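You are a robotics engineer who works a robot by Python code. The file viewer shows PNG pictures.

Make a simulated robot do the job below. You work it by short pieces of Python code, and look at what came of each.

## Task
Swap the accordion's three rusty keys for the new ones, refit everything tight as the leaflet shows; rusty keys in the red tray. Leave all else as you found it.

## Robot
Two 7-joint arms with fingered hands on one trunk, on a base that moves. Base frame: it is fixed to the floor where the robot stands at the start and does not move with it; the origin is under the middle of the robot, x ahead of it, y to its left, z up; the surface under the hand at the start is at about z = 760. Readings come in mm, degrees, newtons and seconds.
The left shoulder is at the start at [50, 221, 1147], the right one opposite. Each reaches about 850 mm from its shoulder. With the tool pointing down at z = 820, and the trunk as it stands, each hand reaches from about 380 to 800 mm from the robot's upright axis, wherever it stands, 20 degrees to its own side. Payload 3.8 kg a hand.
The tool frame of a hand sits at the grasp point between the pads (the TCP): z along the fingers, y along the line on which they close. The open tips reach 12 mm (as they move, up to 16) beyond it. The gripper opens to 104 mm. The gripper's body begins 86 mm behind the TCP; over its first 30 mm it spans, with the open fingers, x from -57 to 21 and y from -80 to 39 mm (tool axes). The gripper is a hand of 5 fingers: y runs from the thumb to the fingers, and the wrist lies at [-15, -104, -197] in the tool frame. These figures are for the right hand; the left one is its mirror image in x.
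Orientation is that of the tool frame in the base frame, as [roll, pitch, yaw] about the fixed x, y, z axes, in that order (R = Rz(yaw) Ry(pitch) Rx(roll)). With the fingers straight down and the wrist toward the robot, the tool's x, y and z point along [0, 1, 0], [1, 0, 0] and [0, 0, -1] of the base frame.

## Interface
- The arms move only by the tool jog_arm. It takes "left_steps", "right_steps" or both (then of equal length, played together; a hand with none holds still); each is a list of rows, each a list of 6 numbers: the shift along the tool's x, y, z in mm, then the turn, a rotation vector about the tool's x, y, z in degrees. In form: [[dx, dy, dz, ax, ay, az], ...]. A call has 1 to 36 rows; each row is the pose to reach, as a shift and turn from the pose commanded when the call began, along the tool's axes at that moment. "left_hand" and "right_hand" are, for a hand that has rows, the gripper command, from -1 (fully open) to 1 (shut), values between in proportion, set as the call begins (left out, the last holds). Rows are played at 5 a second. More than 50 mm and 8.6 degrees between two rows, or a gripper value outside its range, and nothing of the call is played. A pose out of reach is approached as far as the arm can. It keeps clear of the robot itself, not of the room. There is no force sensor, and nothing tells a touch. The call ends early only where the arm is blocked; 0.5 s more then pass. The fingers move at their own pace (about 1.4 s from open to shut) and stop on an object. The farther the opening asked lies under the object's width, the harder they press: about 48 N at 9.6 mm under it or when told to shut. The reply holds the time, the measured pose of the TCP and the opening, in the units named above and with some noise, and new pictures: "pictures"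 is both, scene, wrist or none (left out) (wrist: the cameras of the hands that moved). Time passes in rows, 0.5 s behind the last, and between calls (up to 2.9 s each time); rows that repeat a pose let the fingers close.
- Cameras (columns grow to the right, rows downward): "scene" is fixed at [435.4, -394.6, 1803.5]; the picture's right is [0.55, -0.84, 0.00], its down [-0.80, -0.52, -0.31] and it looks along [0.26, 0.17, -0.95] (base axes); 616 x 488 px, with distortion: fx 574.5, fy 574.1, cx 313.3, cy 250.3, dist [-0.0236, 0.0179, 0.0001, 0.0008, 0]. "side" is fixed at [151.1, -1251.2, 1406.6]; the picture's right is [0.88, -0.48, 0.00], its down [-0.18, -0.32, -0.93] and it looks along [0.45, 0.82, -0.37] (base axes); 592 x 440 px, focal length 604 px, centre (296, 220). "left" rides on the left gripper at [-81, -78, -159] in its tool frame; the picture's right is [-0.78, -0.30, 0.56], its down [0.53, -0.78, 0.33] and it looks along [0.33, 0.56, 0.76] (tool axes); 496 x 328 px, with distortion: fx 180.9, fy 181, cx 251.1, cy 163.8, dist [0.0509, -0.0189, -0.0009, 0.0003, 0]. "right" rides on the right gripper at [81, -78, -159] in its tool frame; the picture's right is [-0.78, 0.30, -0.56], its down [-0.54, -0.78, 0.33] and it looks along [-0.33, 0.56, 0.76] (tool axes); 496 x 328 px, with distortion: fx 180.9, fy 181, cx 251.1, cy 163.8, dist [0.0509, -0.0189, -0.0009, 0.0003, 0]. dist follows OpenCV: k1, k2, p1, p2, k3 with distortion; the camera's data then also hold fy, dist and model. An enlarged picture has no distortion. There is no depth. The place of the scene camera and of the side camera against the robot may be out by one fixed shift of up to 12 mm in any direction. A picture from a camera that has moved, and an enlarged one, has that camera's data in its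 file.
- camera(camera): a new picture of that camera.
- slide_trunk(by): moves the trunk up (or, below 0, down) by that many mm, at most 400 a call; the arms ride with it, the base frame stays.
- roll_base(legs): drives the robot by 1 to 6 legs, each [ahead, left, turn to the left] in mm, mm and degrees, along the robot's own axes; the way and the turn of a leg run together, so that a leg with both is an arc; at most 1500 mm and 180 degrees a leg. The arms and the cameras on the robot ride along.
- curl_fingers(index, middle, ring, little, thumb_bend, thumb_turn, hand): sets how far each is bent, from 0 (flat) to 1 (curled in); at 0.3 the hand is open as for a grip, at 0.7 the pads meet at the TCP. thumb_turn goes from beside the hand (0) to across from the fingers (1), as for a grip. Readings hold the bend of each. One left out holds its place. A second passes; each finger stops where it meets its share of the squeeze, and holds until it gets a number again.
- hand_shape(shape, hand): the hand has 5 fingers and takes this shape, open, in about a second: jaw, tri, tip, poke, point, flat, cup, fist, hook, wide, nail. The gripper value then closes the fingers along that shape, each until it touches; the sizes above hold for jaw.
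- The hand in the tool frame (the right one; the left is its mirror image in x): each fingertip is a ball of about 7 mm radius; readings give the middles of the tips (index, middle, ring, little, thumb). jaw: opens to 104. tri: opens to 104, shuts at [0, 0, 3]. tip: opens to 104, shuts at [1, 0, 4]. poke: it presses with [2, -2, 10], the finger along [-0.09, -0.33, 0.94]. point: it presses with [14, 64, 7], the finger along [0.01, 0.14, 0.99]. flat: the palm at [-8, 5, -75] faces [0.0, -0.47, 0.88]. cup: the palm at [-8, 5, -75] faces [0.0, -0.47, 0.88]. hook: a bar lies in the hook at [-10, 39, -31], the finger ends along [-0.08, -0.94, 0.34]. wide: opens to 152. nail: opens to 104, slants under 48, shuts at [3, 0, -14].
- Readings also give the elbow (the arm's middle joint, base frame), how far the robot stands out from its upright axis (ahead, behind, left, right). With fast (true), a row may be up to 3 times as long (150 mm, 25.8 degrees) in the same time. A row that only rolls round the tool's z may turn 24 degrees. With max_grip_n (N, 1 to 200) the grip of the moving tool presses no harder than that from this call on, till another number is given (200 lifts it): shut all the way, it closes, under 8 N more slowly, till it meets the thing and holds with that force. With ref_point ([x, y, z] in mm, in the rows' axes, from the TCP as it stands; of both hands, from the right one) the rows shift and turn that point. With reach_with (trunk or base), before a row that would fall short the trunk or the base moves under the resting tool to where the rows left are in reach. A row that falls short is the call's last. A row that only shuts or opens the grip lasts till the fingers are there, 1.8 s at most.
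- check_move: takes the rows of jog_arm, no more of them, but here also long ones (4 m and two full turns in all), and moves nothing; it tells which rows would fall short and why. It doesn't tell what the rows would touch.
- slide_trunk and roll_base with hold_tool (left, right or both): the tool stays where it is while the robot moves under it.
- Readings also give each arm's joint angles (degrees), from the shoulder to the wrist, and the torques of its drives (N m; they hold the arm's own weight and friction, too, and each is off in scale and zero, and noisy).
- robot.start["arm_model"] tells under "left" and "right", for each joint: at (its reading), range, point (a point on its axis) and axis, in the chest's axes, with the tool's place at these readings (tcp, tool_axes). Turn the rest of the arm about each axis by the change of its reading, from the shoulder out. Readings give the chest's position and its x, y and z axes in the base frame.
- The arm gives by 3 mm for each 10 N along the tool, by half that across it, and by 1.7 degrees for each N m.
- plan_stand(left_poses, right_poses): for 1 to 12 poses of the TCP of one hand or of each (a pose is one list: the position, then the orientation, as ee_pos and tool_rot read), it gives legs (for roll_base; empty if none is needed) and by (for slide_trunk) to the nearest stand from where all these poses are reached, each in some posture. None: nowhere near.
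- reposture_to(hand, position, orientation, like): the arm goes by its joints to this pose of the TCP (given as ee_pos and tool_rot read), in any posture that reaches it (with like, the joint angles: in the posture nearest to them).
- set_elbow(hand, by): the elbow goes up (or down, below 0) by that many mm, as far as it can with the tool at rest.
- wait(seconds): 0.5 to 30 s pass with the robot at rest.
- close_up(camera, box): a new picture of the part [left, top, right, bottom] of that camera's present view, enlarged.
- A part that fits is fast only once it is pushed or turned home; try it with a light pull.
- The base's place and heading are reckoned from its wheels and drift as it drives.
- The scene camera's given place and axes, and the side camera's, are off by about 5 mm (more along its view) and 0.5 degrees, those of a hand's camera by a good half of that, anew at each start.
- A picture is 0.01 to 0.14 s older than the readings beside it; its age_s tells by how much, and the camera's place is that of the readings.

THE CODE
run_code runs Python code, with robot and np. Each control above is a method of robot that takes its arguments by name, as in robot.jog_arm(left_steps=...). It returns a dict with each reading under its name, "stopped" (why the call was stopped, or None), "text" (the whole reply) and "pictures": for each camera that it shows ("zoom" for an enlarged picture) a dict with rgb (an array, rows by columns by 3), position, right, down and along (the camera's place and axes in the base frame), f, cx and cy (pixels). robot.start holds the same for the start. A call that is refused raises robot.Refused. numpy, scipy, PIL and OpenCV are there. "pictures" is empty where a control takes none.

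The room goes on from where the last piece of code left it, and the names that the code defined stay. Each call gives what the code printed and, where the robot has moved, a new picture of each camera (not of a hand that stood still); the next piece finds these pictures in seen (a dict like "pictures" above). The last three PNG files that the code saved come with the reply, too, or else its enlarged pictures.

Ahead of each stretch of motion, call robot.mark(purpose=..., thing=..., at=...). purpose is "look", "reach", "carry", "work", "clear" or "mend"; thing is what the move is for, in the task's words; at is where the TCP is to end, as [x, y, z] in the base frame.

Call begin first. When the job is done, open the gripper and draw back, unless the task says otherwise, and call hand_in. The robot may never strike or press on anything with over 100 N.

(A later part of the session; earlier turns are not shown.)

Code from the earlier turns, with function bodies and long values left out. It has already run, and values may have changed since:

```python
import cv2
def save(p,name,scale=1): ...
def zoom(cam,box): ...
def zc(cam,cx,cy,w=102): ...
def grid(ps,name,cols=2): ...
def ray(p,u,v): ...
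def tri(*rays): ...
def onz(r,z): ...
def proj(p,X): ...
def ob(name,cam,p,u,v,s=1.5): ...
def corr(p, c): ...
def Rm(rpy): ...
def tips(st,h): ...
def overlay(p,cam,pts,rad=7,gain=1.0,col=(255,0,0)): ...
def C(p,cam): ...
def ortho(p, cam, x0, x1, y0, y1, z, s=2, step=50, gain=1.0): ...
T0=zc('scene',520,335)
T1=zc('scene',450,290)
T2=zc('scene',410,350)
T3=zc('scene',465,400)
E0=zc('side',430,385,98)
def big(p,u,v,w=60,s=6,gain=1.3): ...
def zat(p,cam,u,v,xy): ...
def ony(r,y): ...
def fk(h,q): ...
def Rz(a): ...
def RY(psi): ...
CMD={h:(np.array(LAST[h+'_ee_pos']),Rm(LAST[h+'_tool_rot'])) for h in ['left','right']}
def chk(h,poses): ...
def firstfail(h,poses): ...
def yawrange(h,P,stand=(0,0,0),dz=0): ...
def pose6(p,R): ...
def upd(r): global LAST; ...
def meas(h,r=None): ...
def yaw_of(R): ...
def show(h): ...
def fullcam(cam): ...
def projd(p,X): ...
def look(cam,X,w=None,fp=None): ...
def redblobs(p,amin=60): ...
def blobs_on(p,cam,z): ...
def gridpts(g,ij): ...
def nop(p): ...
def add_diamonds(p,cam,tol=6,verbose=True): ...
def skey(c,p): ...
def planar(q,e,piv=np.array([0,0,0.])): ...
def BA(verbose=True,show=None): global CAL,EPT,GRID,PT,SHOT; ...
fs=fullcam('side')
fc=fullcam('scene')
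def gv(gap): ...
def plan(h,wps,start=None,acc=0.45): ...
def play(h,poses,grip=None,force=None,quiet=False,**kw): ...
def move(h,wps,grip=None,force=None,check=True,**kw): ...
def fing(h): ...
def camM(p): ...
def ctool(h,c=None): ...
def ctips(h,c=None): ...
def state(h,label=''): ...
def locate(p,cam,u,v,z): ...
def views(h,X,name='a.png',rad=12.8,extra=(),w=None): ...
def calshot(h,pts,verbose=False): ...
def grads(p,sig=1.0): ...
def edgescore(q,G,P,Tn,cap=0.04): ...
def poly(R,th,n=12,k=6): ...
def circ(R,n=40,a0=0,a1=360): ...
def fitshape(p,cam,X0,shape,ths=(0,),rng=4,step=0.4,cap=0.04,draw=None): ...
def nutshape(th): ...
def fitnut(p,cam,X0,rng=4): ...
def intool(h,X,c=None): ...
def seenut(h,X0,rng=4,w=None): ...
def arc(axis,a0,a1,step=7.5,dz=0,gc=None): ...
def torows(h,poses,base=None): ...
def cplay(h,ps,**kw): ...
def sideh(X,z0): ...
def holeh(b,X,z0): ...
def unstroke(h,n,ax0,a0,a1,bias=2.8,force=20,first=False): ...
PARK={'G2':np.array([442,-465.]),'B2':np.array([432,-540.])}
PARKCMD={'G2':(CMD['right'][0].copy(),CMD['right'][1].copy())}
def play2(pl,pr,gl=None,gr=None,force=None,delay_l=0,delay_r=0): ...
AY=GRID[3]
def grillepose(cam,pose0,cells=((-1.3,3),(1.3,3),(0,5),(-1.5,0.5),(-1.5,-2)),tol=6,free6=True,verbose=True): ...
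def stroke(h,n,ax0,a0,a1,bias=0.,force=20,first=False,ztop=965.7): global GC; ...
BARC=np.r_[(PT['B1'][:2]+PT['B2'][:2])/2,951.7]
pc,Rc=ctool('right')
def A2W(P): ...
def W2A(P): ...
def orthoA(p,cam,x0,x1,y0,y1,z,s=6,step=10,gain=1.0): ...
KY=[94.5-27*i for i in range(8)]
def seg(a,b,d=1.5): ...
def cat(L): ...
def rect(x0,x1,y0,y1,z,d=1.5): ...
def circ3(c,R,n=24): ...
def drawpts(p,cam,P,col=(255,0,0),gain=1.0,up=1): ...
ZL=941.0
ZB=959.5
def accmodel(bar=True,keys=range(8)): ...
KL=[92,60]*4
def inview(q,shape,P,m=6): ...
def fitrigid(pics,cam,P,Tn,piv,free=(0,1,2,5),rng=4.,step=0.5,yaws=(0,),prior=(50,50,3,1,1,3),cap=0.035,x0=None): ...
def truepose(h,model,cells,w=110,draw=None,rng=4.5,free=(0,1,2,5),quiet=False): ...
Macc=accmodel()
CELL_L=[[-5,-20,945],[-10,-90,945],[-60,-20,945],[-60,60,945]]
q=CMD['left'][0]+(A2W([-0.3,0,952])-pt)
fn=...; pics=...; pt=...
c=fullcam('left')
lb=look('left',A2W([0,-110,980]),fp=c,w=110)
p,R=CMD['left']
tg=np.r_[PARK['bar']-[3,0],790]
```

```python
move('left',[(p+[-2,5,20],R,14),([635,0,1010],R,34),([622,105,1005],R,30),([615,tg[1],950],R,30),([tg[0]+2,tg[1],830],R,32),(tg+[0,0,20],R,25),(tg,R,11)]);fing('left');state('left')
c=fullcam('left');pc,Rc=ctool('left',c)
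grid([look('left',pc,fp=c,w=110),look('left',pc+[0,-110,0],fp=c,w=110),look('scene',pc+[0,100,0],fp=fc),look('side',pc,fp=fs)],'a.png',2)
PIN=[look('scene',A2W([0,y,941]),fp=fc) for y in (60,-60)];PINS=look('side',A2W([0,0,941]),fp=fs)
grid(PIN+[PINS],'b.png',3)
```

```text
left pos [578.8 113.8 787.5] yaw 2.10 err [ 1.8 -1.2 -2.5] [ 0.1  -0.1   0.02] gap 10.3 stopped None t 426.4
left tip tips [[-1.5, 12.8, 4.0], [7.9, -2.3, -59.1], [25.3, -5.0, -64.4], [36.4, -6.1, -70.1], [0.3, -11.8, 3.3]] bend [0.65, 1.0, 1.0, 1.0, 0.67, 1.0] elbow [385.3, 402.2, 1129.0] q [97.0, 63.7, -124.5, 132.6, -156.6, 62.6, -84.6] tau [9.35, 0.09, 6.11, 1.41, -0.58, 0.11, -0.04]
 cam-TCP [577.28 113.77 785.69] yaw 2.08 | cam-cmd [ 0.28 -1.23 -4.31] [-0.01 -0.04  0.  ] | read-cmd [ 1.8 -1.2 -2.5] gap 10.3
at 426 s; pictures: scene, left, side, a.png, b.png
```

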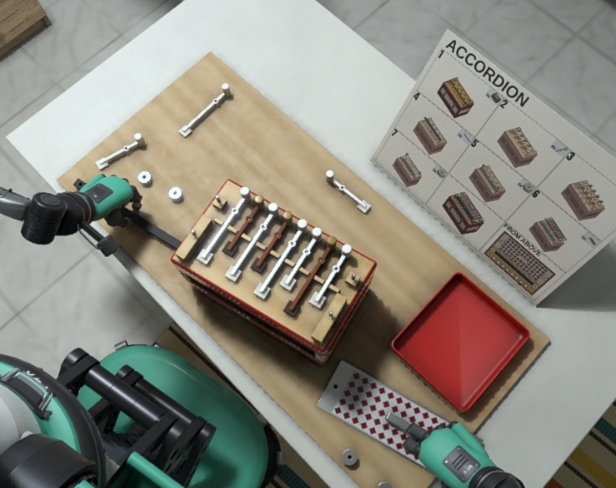

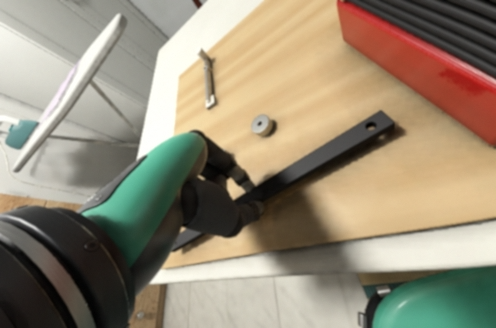

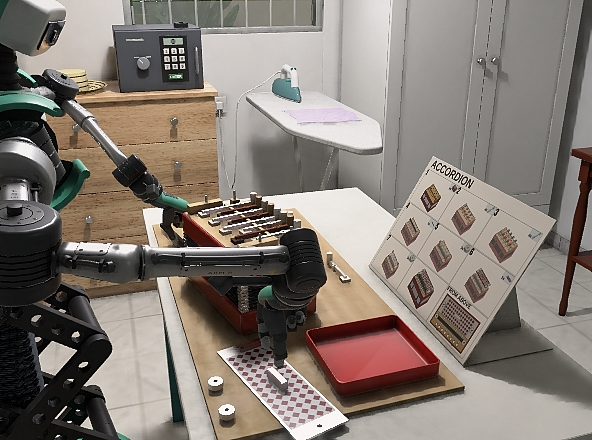

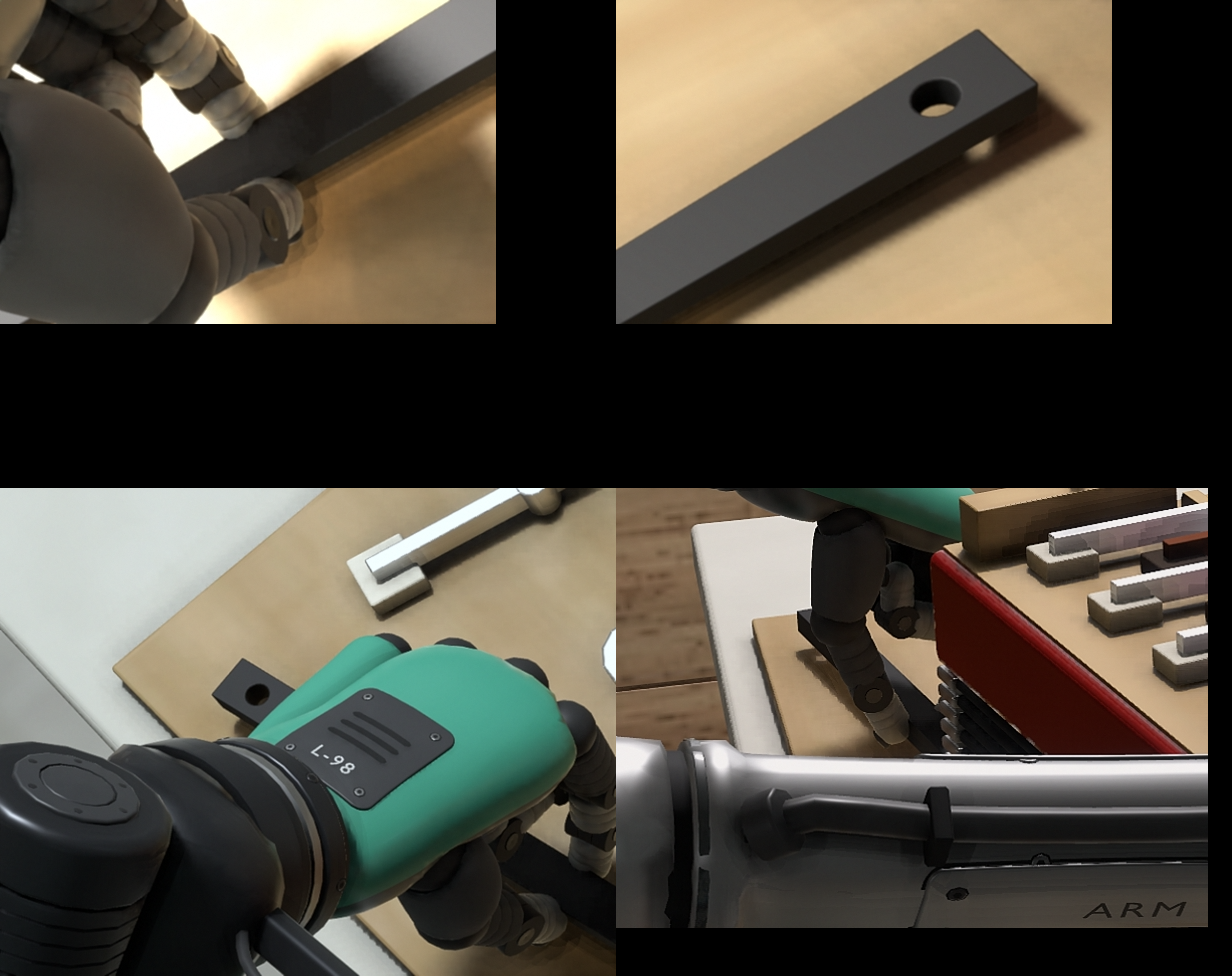

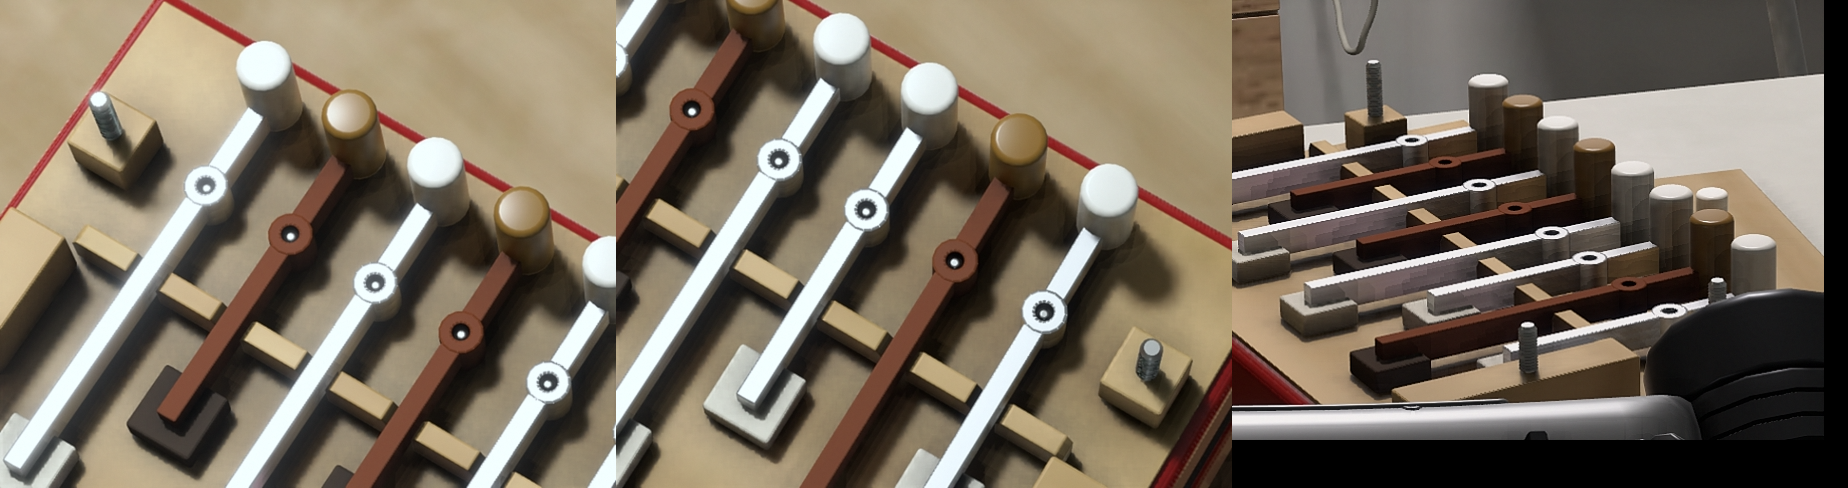

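```python
p,R=CMD['left'];move('left',[(p+[0,0,-8.5],R,3)],check=False);state('left')
robot.mark(purpose='clear',thing='bar',at=[640,170,860])
play('left',[CMD['left']],grip=gv(26),quiet=True);fing('left')
PARKCMD['bar']=(CMD['left'][0].copy(),CMD['left'][1].copy())
c=fullcam('left');pc,Rc=ctool('left',c);BARV=[look('left',pc,fp=c,w=110),look('left',pc+[0,-110,0],fp=c,w=110)]
upd(robot.hand_shape(shape='tip',hand='right'));fing('right')
p,R=CMD['left'];pl=plan('left',[(p+[0,0,25],R,12),([640,170,860],RY(-8),30)])
OFFR=np.array([3.8,-0.8,-1.8]);K7=A2W([32,KY[6],956.5])
robot.mark(purpose='reach',thing='long rusty key',at=list(K7))
pr=plan('right',[([600,-480,990],RY(45),42,8.3),([670,-330,1015],RY(15),42,8.3),(K7-OFFR+[0,0,26],RY(AY),24,8.3)])
play2(pl,pr,gr=gv(24));fing('right')
def keymodel(L,y=0,hub=True):
    Ls=[seg([-L,y+s,ZL],[-7,y+s,ZL],2.5) for s in(-2.8,2.8)]+[seg([7,y+s,ZL],[23,y+s,ZL],2.5) for s in(-2.8,2.8)]+[seg([-L,y-2.8,ZL],[-L,y+2.8,ZL],1),circ3([32,y,ZB-1],7.3,16),circ3([0,y,ZL+.4],5.7,16),circ3([0,y,ZL+.4],3.0,10)]
    return cat(Ls)
def accmodel2(keys):
    return cat([keymodel(KL[i],KY[i]) for i in keys]+[circ3([x,y,962.6],2,10) for x,y in [(0,125),(0,-125),(-68,125),(-68,-125)]])
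M8=accmodel2(range(8))
pt,Rt,fn,pics=truepose('right',M8,[[10,-50,945],[10,30,945],[-60,-50,945],[-60,30,945]],draw='a.png')
grid(BARV+[drawpts(PIN[1],'scene',A2W(M8[0])),drawpts(PINS,'side',A2W(M8[0]))],'b.png')
```

```text
left pos [580.7 114.7 779.7] yaw 2.10 err [ 3.7 -0.3 -1.8] [ 0.11 -0.2   0.02] gap 10.3 stopped None t 427.4
 cam-TCP [578.08 114.88 779.93] yaw 2.09 | cam-cmd [ 1.08 -0.12 -1.57] [ 0.02 -0.25  0.01] | read-cmd [ 3.7 -0.3 -1.8] gap 10.3
left tip tips [[-1.2, 14.1, 0.5], [9.2, -3.5, -51.2], [25.4, -7.2, -60.3], [35.6, -7.3, -64.8], [0.8, -11.8, 0.7]] bend [0.67, 0.95, 0.97, 0.98, 0.62, 1.0] elbow [388.6, 396.0, 1125.4] q [95.8, 62.9, -124.7, 131.5, -157.9, 62.2, -83.7] tau [8.91, -0.15, 5.81, 1.22, -0.38, 0.25, -0.14]
right tip tips [[-0.7, 57.9, 2.8], [-8.8, -4.0, -43.7], [-24.5, -7.0, -55.3], [-36.3, -7.4, -61.7], [-0.4, -58.2, 1.6]] bend [0.31, 0.91, 0.95, 0.96, 0.3, 0.98] elbow [188.4, -581.0, 1123.3] q [113.2, 104.9, -113.9, 94.1, 122.4, -80.3, -90.6] tau [3.28, -4.02, 7.03, 0.37, 0.64, -0.07, 0.02]
left pos [642.8 168.  858.6] yaw -8.00 err [ 2.8 -2.  -1.4] [-0.01 -0.1   0.  ] gap 26.5 stopped None t 433.0
right pos [ 695.2 -261.1  982.1] yaw 2.30 err [ 3.34 -0.97 -2.2 ] [-0.1  -0.    0.02] gap 24.9 stopped None t 433.0
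right tip tips [[-0.2, 18.8, 4.4], [-9.1, -3.6, -47.4], [-24.5, -7.0, -55.3], [-36.3, -7.4, -61.7], [-0.7, -20.4, 3.0]] bend [0.61, 0.93, 0.95, 0.96, 0.61, 1.0] elbow [396.3, -535.4, 1186.3] q [113.5, 60.8, -103.3, 117.6, 65.7, -66.7, 60.6] tau [10.45, -1.73, 7.56, -1.31, -0.68, 0.35, 0.04]
right true TCP (acc frame) [ 32.68 -66.17 981.89] yaw-acc 0.21 fit [-2.36 -0.68  0.87  0.    0.   -0.11] score 0.65 | true-cmd [ 4.43  0.56 -2.41]
at 433 s; pictures: scene, right, left, side, a.png, b.png
```

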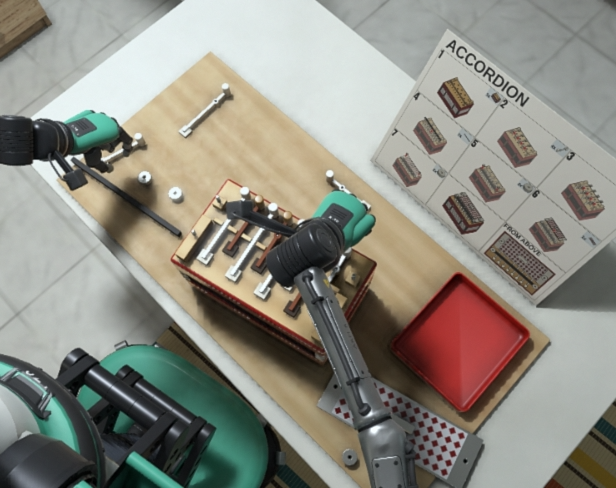

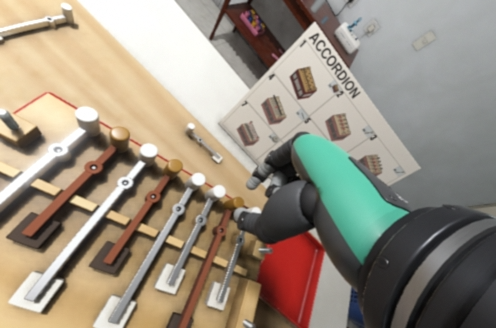

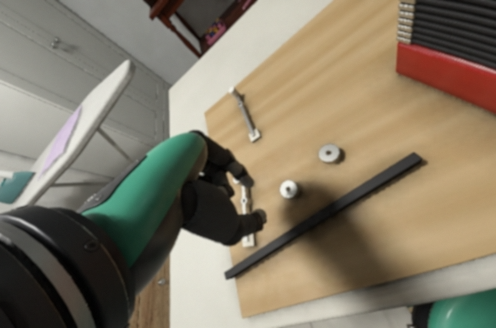

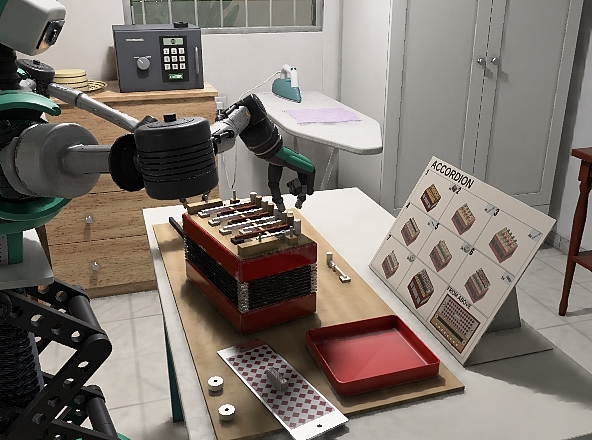

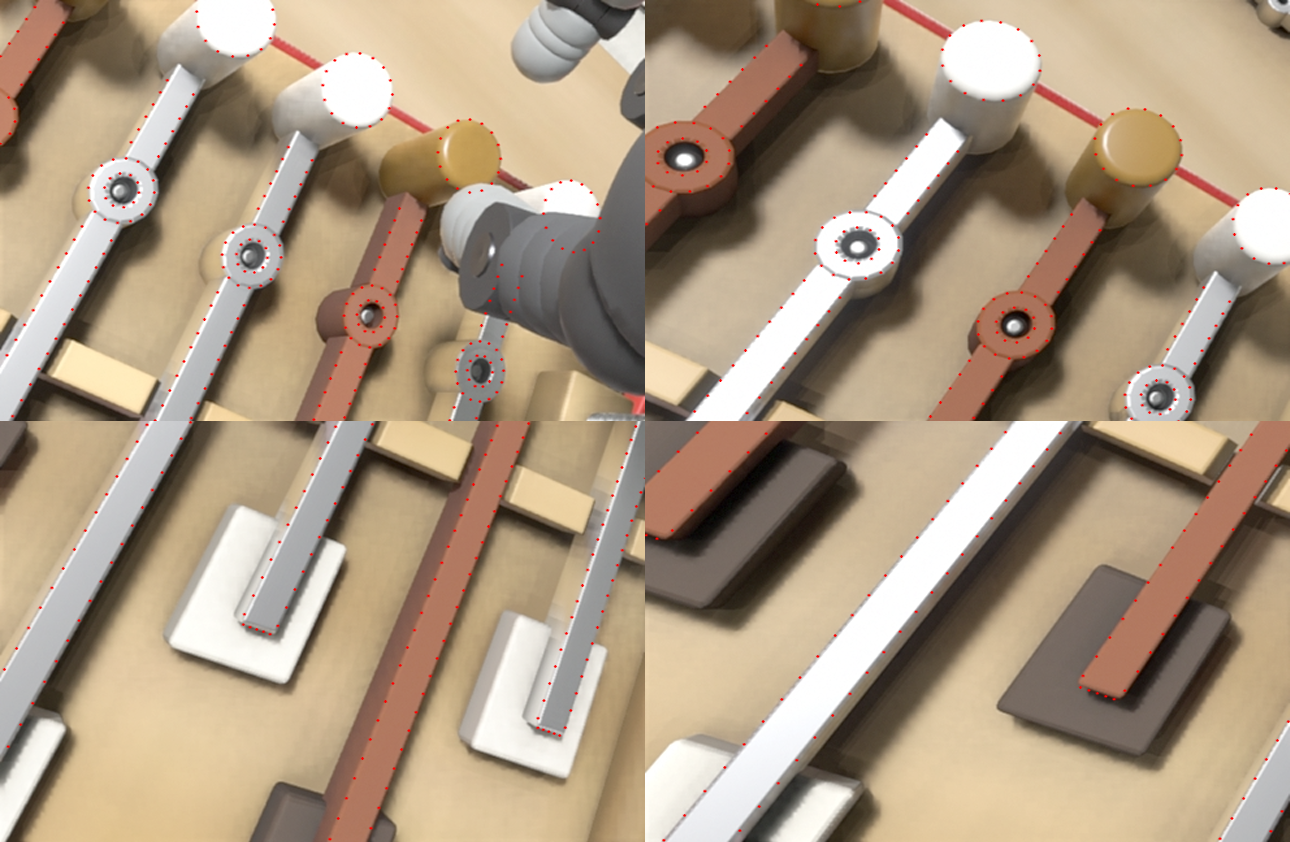

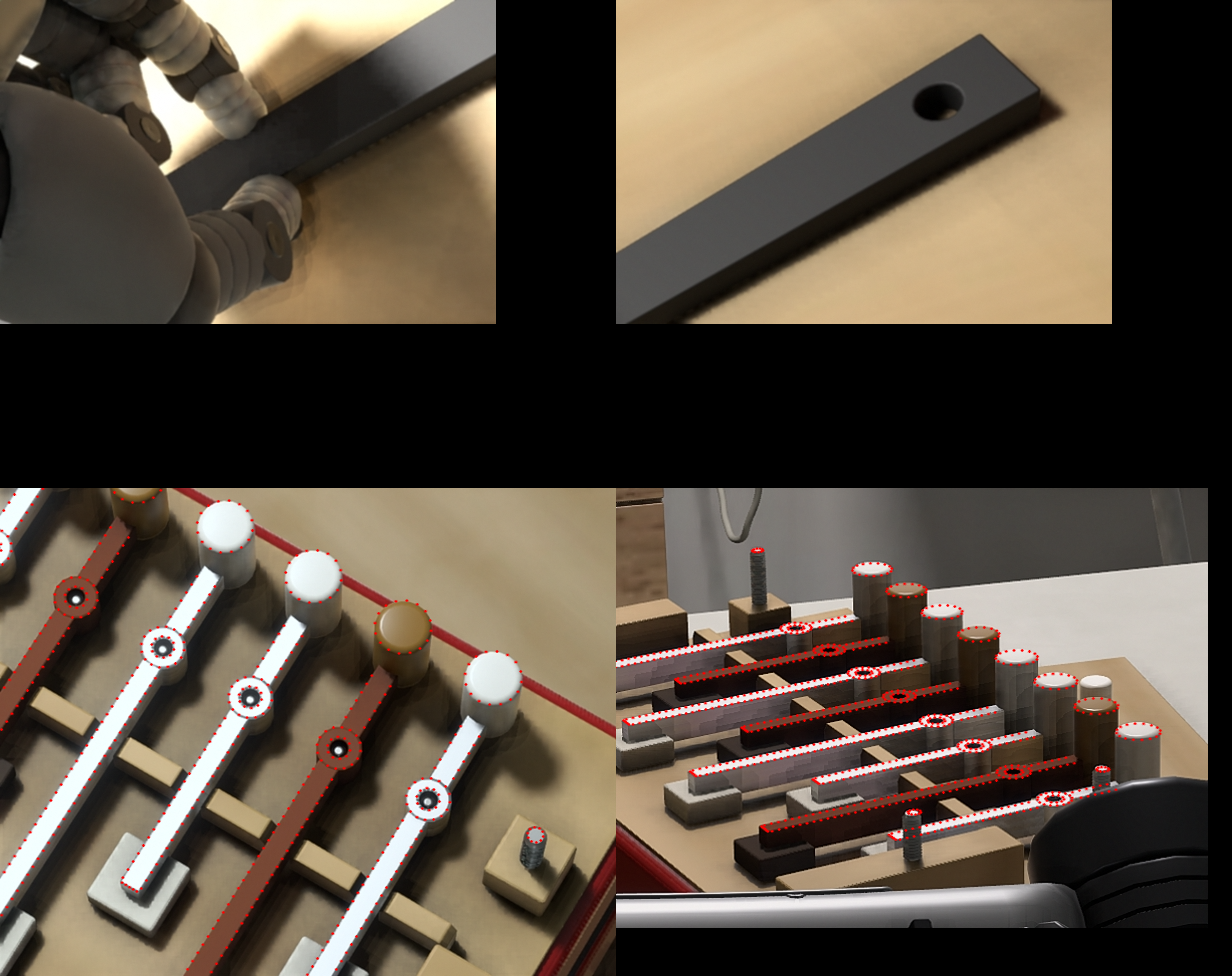

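```python
c=fullcam('left')
V=[look('scene',[575,20,775],fp=fc),look('scene',[560,200,775],fp=fc),look('left',[580,0,775],fp=c),look('left',[555,220,775],fp=c),look('side',[560,220,775],fp=fs),look('left',[570,110,775],fp=c)]
grid([np.clip(255*(v['rgb']/255.)**(1/1.7),0,255).astype(np.uint8) for v in V],'a.png',3)
```

```text
at 433 s; pictures: a.png
```

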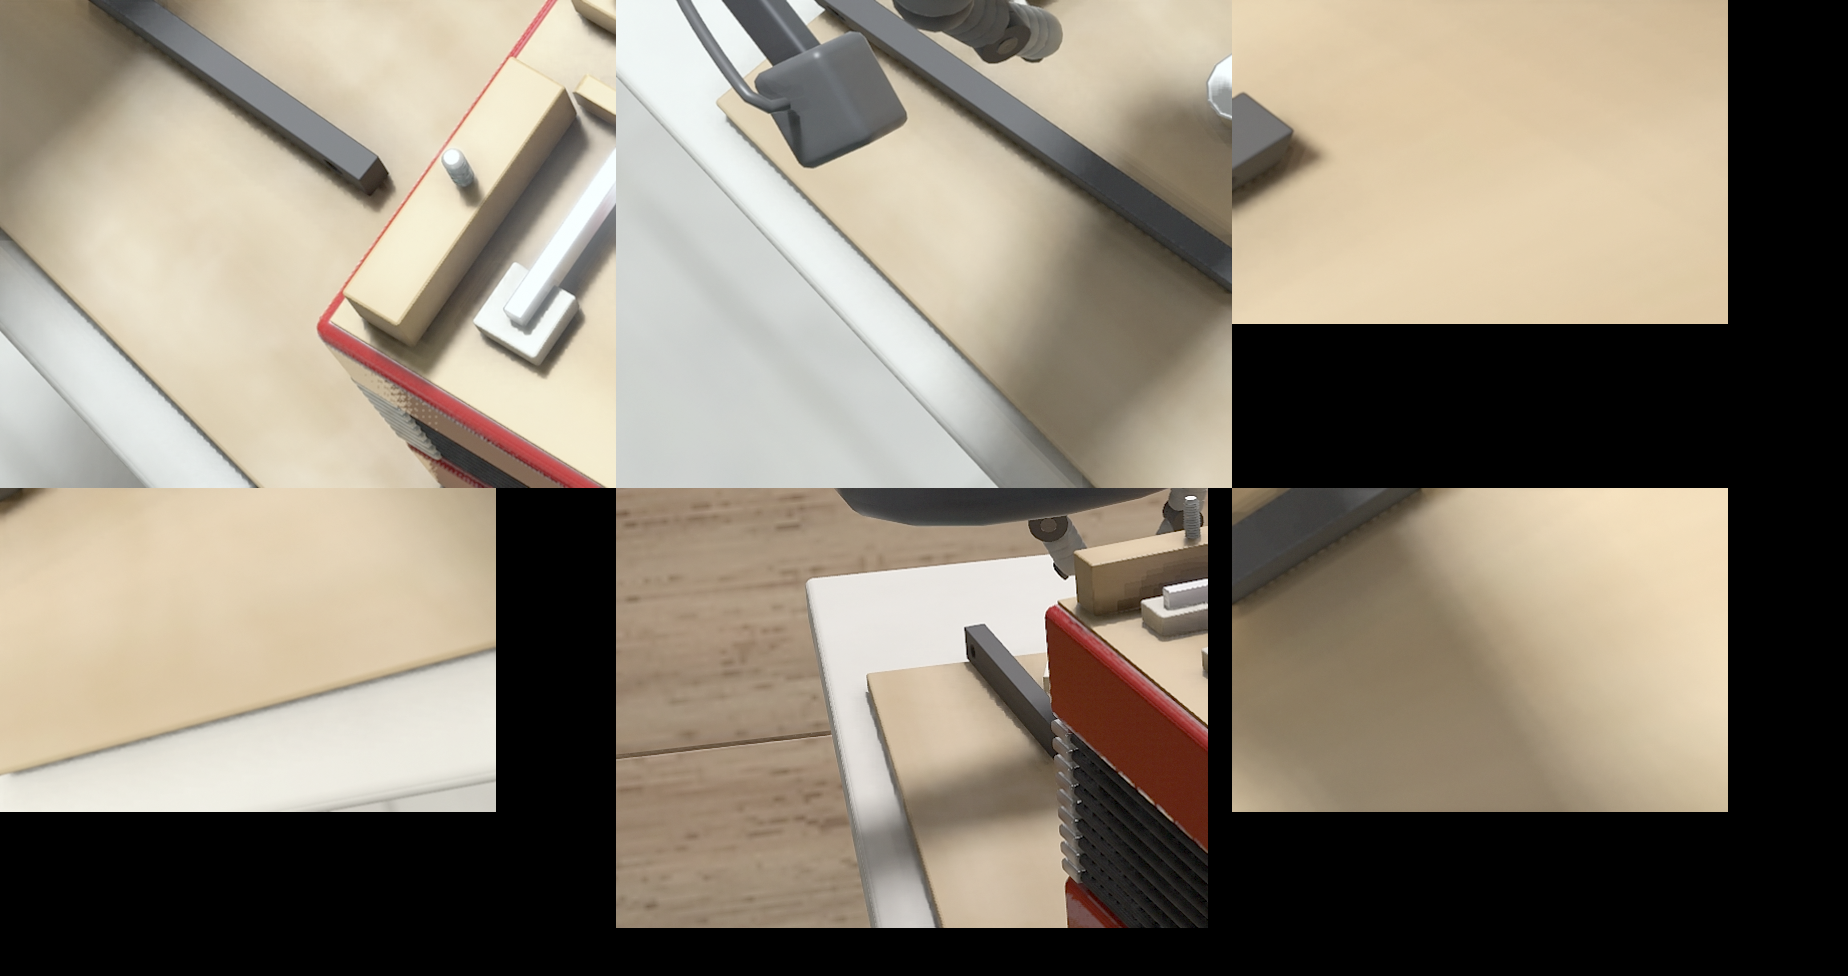

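```python
print('ends',locate(V[0],'scene',372,167,782.5),locate(V[4],'side',976-616,627-488,782.5))
V=[look('left',[590,42,775],fp=c),look('left',[605,290,775],fp=c),look('side',[605,290,775],fp=fs),look('scene',[592,42,775],fp=fc)]
g2=lambda v,g=2.2: np.clip(255*(v/255.)**(1/g),0,255).astype(np.uint8)
def crop(p,cam,X,w=50,s=5,g=2.2):
    u=proj(C(p,cam),X);return big(p,int(u[0]),int(u[1]),w,s,g)
grid([g2(V[0]['rgb']),g2(V[1]['rgb']),crop(V[2],'side',[605,290,775]),crop(V[3],'scene',[592,42,775]),g2(BARV[1]['rgb']),g2(lb['rgb'])],'a.png',3)
```

```text
ends [604.92  16.86 782.5 ] [612.4  288.48 782.5 ]
at 433 s; pictures: a.png
```

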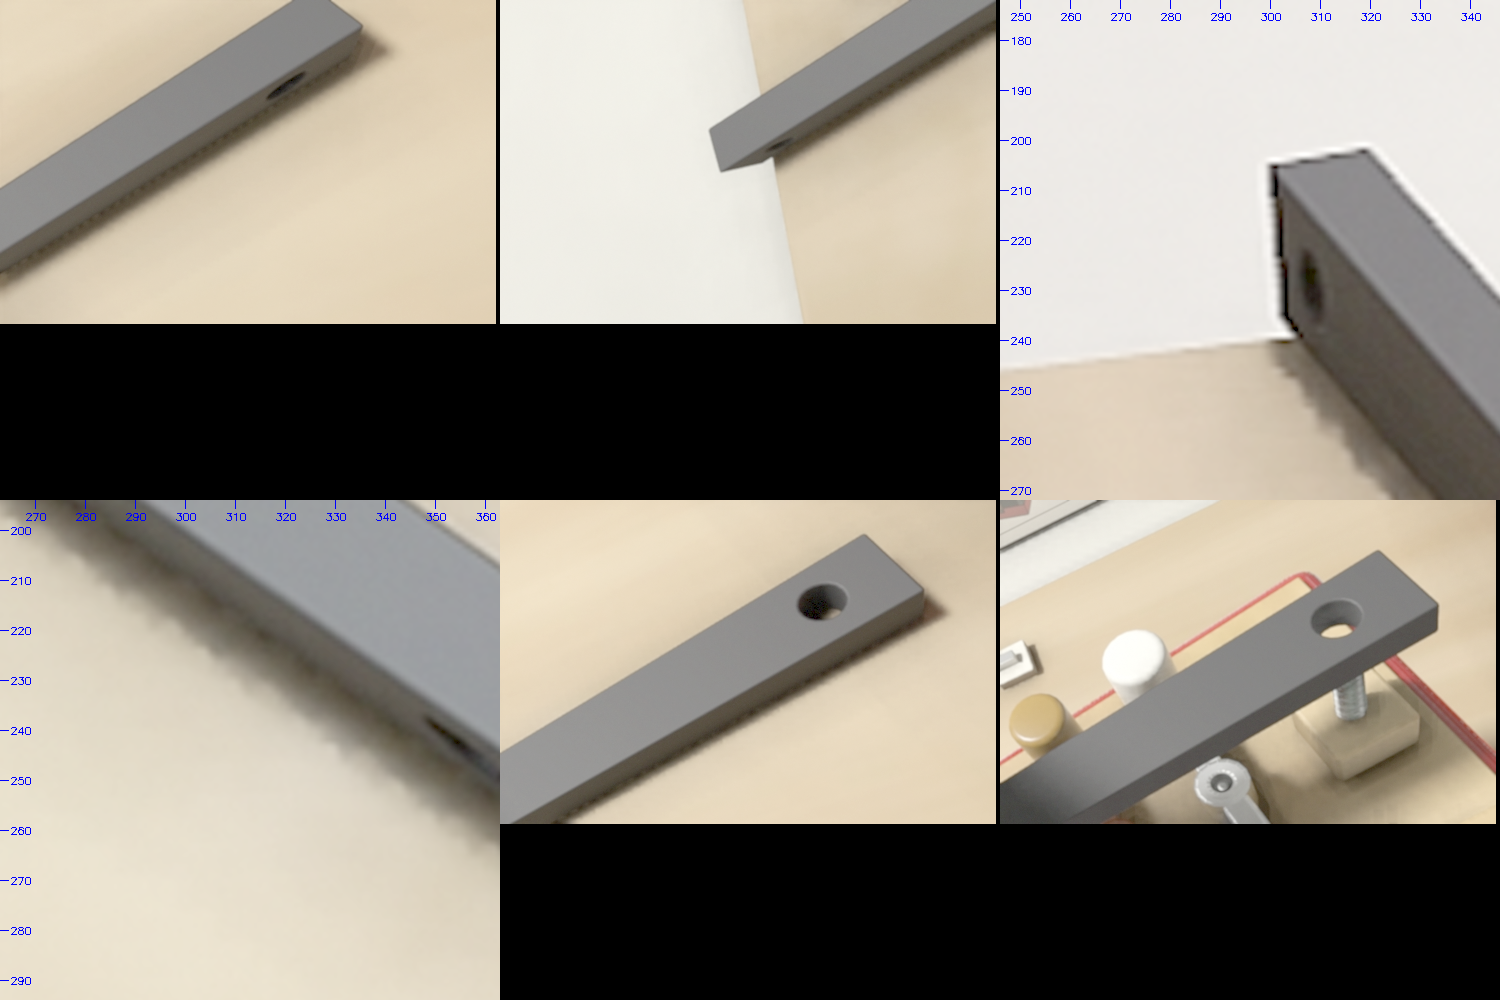

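```python
def rectify(p,cam,O,U,Vv,nu,nv,s=14,g=2.0):
    q=C(p,cam);a=np.arange(-nu,nu,1/s);b=np.arange(nv,-nv,-1/s);A_,B_=np.meshgrid(a,b)
    P=np.array(O)+A_[...,None]*np.array(U)+B_[...,None]*np.array(Vv);uv=proj(q,P).astype(np.float32)
    im=g2(cv2.remap(p['rgb'],uv[...,0],uv[...,1],cv2.INTER_CUBIC),g).copy()
    for k in range(-int(nu)+1,int(nu),1): cv2.line(im,(int((k+nu)*s),0),(int((k+nu)*s),10 if k%5==0 else 4),(0,0,255),1)
    for k in range(-int(nv)+1,int(nv),1): cv2.line(im,(0,int((nv-k)*s)),(10 if k%5==0 else 4,int((nv-k)*s)),(0,0,255),1)
    return im
e1=locate(V[0],'left',362,27,782.5);e2=locate(V[1],'left',221,171,782.5);print(e1,e2,np.linalg.norm(e1-e2))
u=(e2-e1)/np.linalg.norm(e2-e1)
Va=look('left',e1+u*12.5-[0,0,8],fp=c);Vb=look('left',e2-u*12.5-[0,0,8],fp=c)
hb=locate(BARV[1],'left',322,101,779)
grid([rectify(Va,'left',e1+u*12.5-[0,0,8],-u,[0,0,1],18,14),rectify(Vb,'left',e2-u*12.5-[0,0,8],-u,[0,0,1],18,14),rectify(BARV[1],'left',hb,[0,-1,0],[1,0,0],18,14),
 rectify(V[2],'side',e2-u*12.5-[0,0,8],-u,[0,0,1],18,14)],'a.png')
```

```text
[597.67  15.76 782.5 ] [606.23 292.22 782.5 ] 276.5938294299319
at 433 s; pictures: a.png
```

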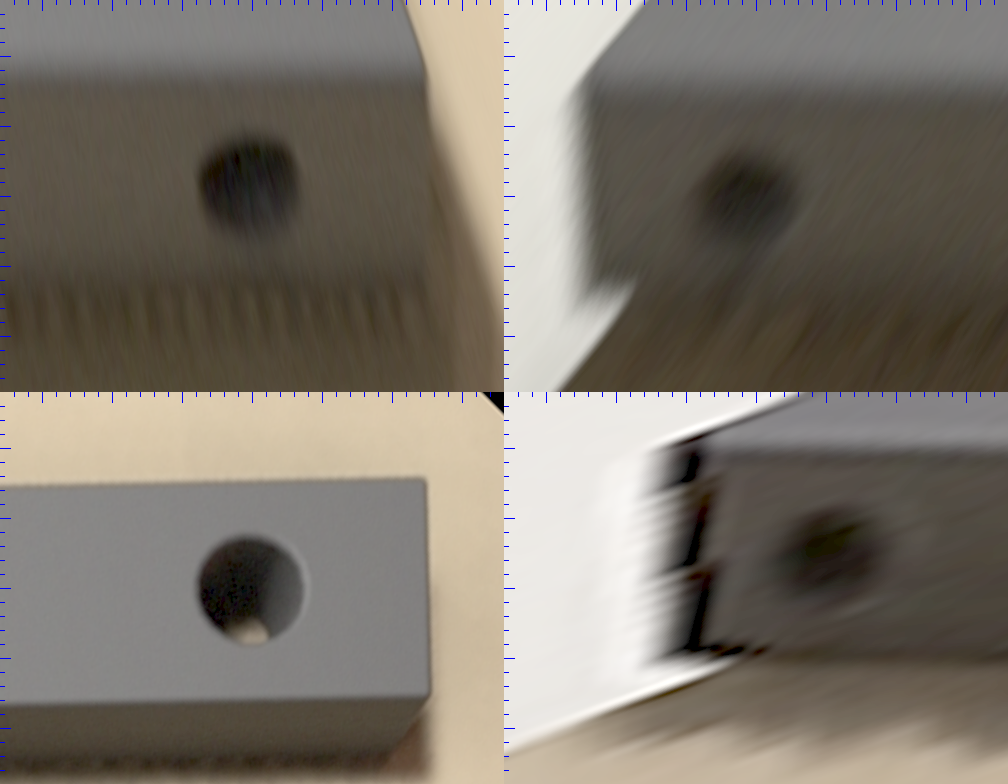

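```python
CELL_R=lambda y:[[10,y+15,945],[10,y+90,945],[-60,y+15,945],[-60,y+90,945]]
tgt=A2W([32,KY[6]+0.45,956.5]);p,R=CMD['right'];q=p+(tgt-pt);R=Rz(-0.2)@R
move('right',[(q+[0,0,10],R,9),(q,R,5)],check=False)
pt,Rt,fn,pics=truepose('right',M8,CELL_R(KY[6]));d=tgt-pt;print('resid',d)
robot.mark(purpose='work',thing='long rusty key',at=list(tgt+[0,0,25]))
play('right',[(q+d*(np.linalg.norm(d)>0.5),R)],grip=1.0,force=18,quiet=True);fing('right')
a0=look('right',A2W([15,KY[6],948]),w=83)
p,R=CMD['right'];move('right',[(p+[0,0,6],R,2)],check=False);fing('right')
pt,Rt,fn,pics=truepose('right',M8,CELL_R(KY[6]))
grid([a0,look('right',A2W([15,KY[6],948]),w=83),look('side',A2W([-20,KY[6],948]),fp=fs),look('right',A2W([-80,KY[6],940]),w=83)],'a.png')
```

```text
right pos [ 692.7 -262.6  957.3] yaw 2.00 err [ 1.49 -1.56 -1.61] [-0.2  -0.01 -0.08] gap 24.9 stopped None t 434.3
right true TCP (acc frame) [ 31.24 -67.89 956.52] yaw-acc -0.11 fit [-1.05 -0.95  0.22  0.    0.   -0.21] score 0.60 | true-cmd [ 3.7  -0.31 -2.38]
resid [ 0.73  0.87 -0.02]
right tip tips [[-0.5, 13.7, 3.4], [-9.1, -3.6, -47.4], [-24.5, -7.0, -55.3], [-36.3, -7.4, -61.7], [0.4, -15.1, 3.0]] bend [0.64, 0.93, 0.95, 0.96, 0.64, 1.0] elbow [399.0, -533.9, 1177.3] q [110.6, 61.0, -104.4, 118.0, 61.7, -64.8, 62.9] tau [11.28, -1.76, 7.52, -1.21, -0.52, 0.2, 0.0]
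right pos [ 693.9 -263.2  963.5] yaw 2.00 err [ 1.96 -3.03 -1.38] [-0.3  -0.01 -0.08] gap 11.0 stopped None t 436.2
right tip tips [[3.1, 11.3, 4.2], [-9.1, -3.4, -55.6], [-24.3, -6.6, -63.9], [-35.6, -6.7, -69.0], [0.0, -12.0, 1.7]] bend [0.67, 0.99, 1.0, 1.0, 0.66, 1.0] elbow [396.9, -535.6, 1177.0] q [111.0, 61.1, -103.9, 118.1, 62.4, -65.3, 62.5] tau [11.33, -1.89, 7.55, -0.85, -0.55, 0.23, 0.07]
right true TCP (acc frame) [ 32.12 -67.7  962.4 ] yaw-acc -0.21 fit [-0.6   0.48 -0.06  0.    0.   -0.04] score 0.55 | true-cmd [ 3.85 -0.95 -2.48]
at 436 s; pictures: scene, right, side, a.png
```

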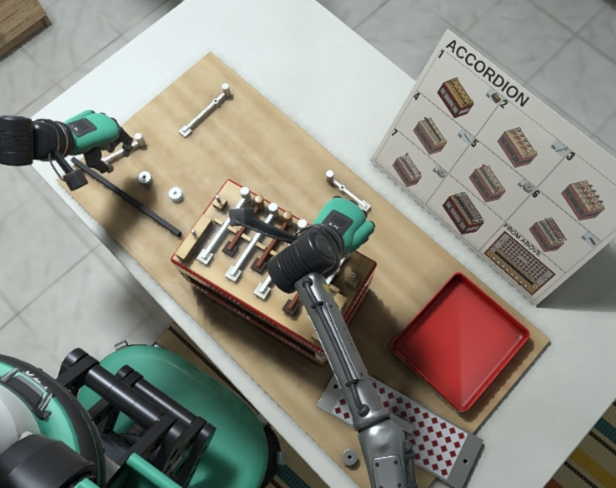

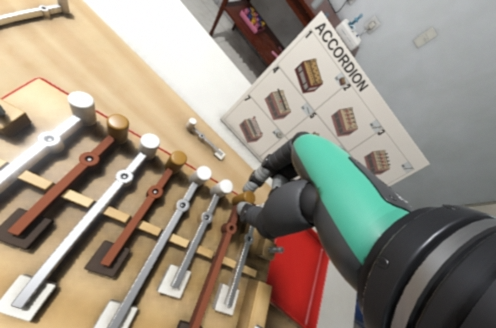

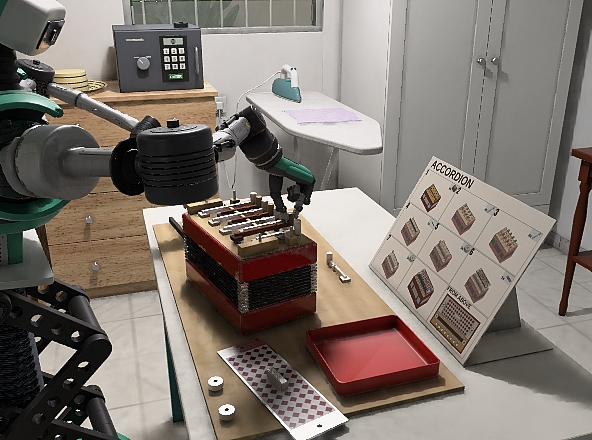

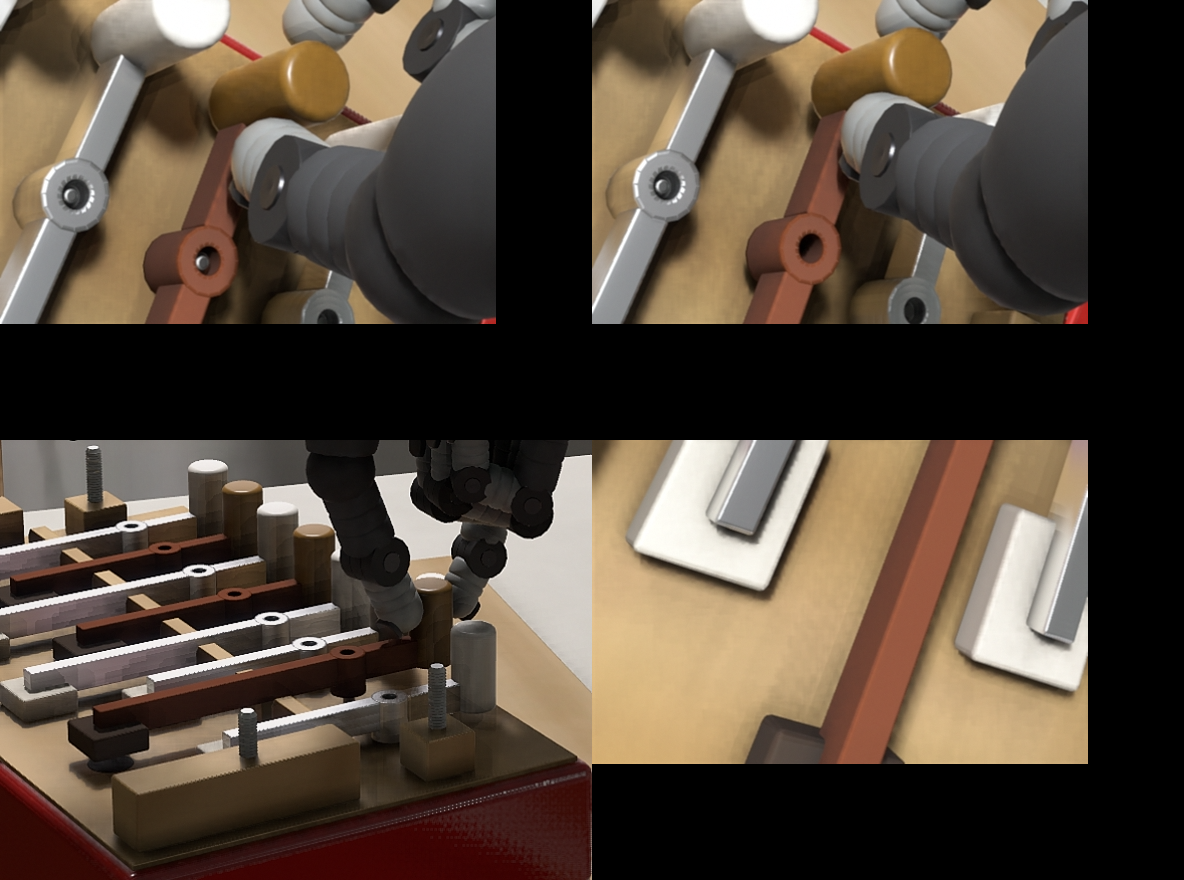

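```python
print('tray',tri(ray(C(T0,'scene'),364,240),ray(C(E0,'side'),353,78)),[locate(p_,'scene',u,v,796) for p_,u,v in [(T1,358,140),(T2,198,222),(T3,298,312)]])
robot.mark(purpose='carry',thing='long rusty key',at=[765,-500,799])
p,R=CMD['right'];OFFR=np.array([3.8,-0.5,-2.4]);tg=np.array([765,-500,803])-OFFR;Rt_=RY(-10)
move('right',[(p+[0,0,12],R,4),(p+[0,0,50],R,16),([735,-400,1015],RY(-4),36),([tg[0],-490,960],Rt_,36),(tg+[0,0,25],Rt_,34),(tg,Rt_,10)]);fing('right');state('right')
pc,Rc=ctool('right')
grid([look('right',pc+[-20,0,-15],w=110),look('side',pc+[-50,0,-15],fp=fs),look('scene',pc+[-70,0,-15],fp=fc)],'a.png',3)
PIN7=look('scene',A2W([0,KY[6],935]),fp=fc);PIN7s=look('side',A2W([0,KY[6],935]),fp=fs)
grid([PIN7,PIN7s],'b.png')
```

```text
tray (array([ 789.68, -619.86,  798.38]), [0.3, 0.3]) [array([ 820.93, -460.58,  796.  ]), array([ 638.87, -428.06,  796.  ]), array([ 610.93, -585.97,  796.  ])]
right pos [ 763.6 -498.6  803.9] yaw -9.90 err [ 2.4  0.9 -1.5] [-0.41 -0.03  0.1 ] gap 10.5 stopped None t 440.6
right tip tips [[4.5, 10.7, 4.2], [-8.8, -2.1, -59.2], [-25.7, -3.5, -64.7], [-36.6, -5.7, -69.5], [3.4, -11.9, 2.9]] bend [0.67, 1.0, 1.0, 1.0, 0.66, 1.0] elbow [375.8, -550.4, 1128.8] q [95.4, 66.3, -112.4, 82.6, 64.8, -35.0, 44.1] tau [11.55, 0.36, 7.13, -0.91, -0.34, 0.47, 0.07]
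 cam-TCP [ 763.94 -499.93  804.37] yaw -9.97 | cam-cmd [ 2.74 -0.43 -1.03] [-0.47 -0.12  0.03] | read-cmd [ 2.4  0.9 -1.5] gap 10.5
at 441 s; pictures: scene, right, side, a.png, b.png
```

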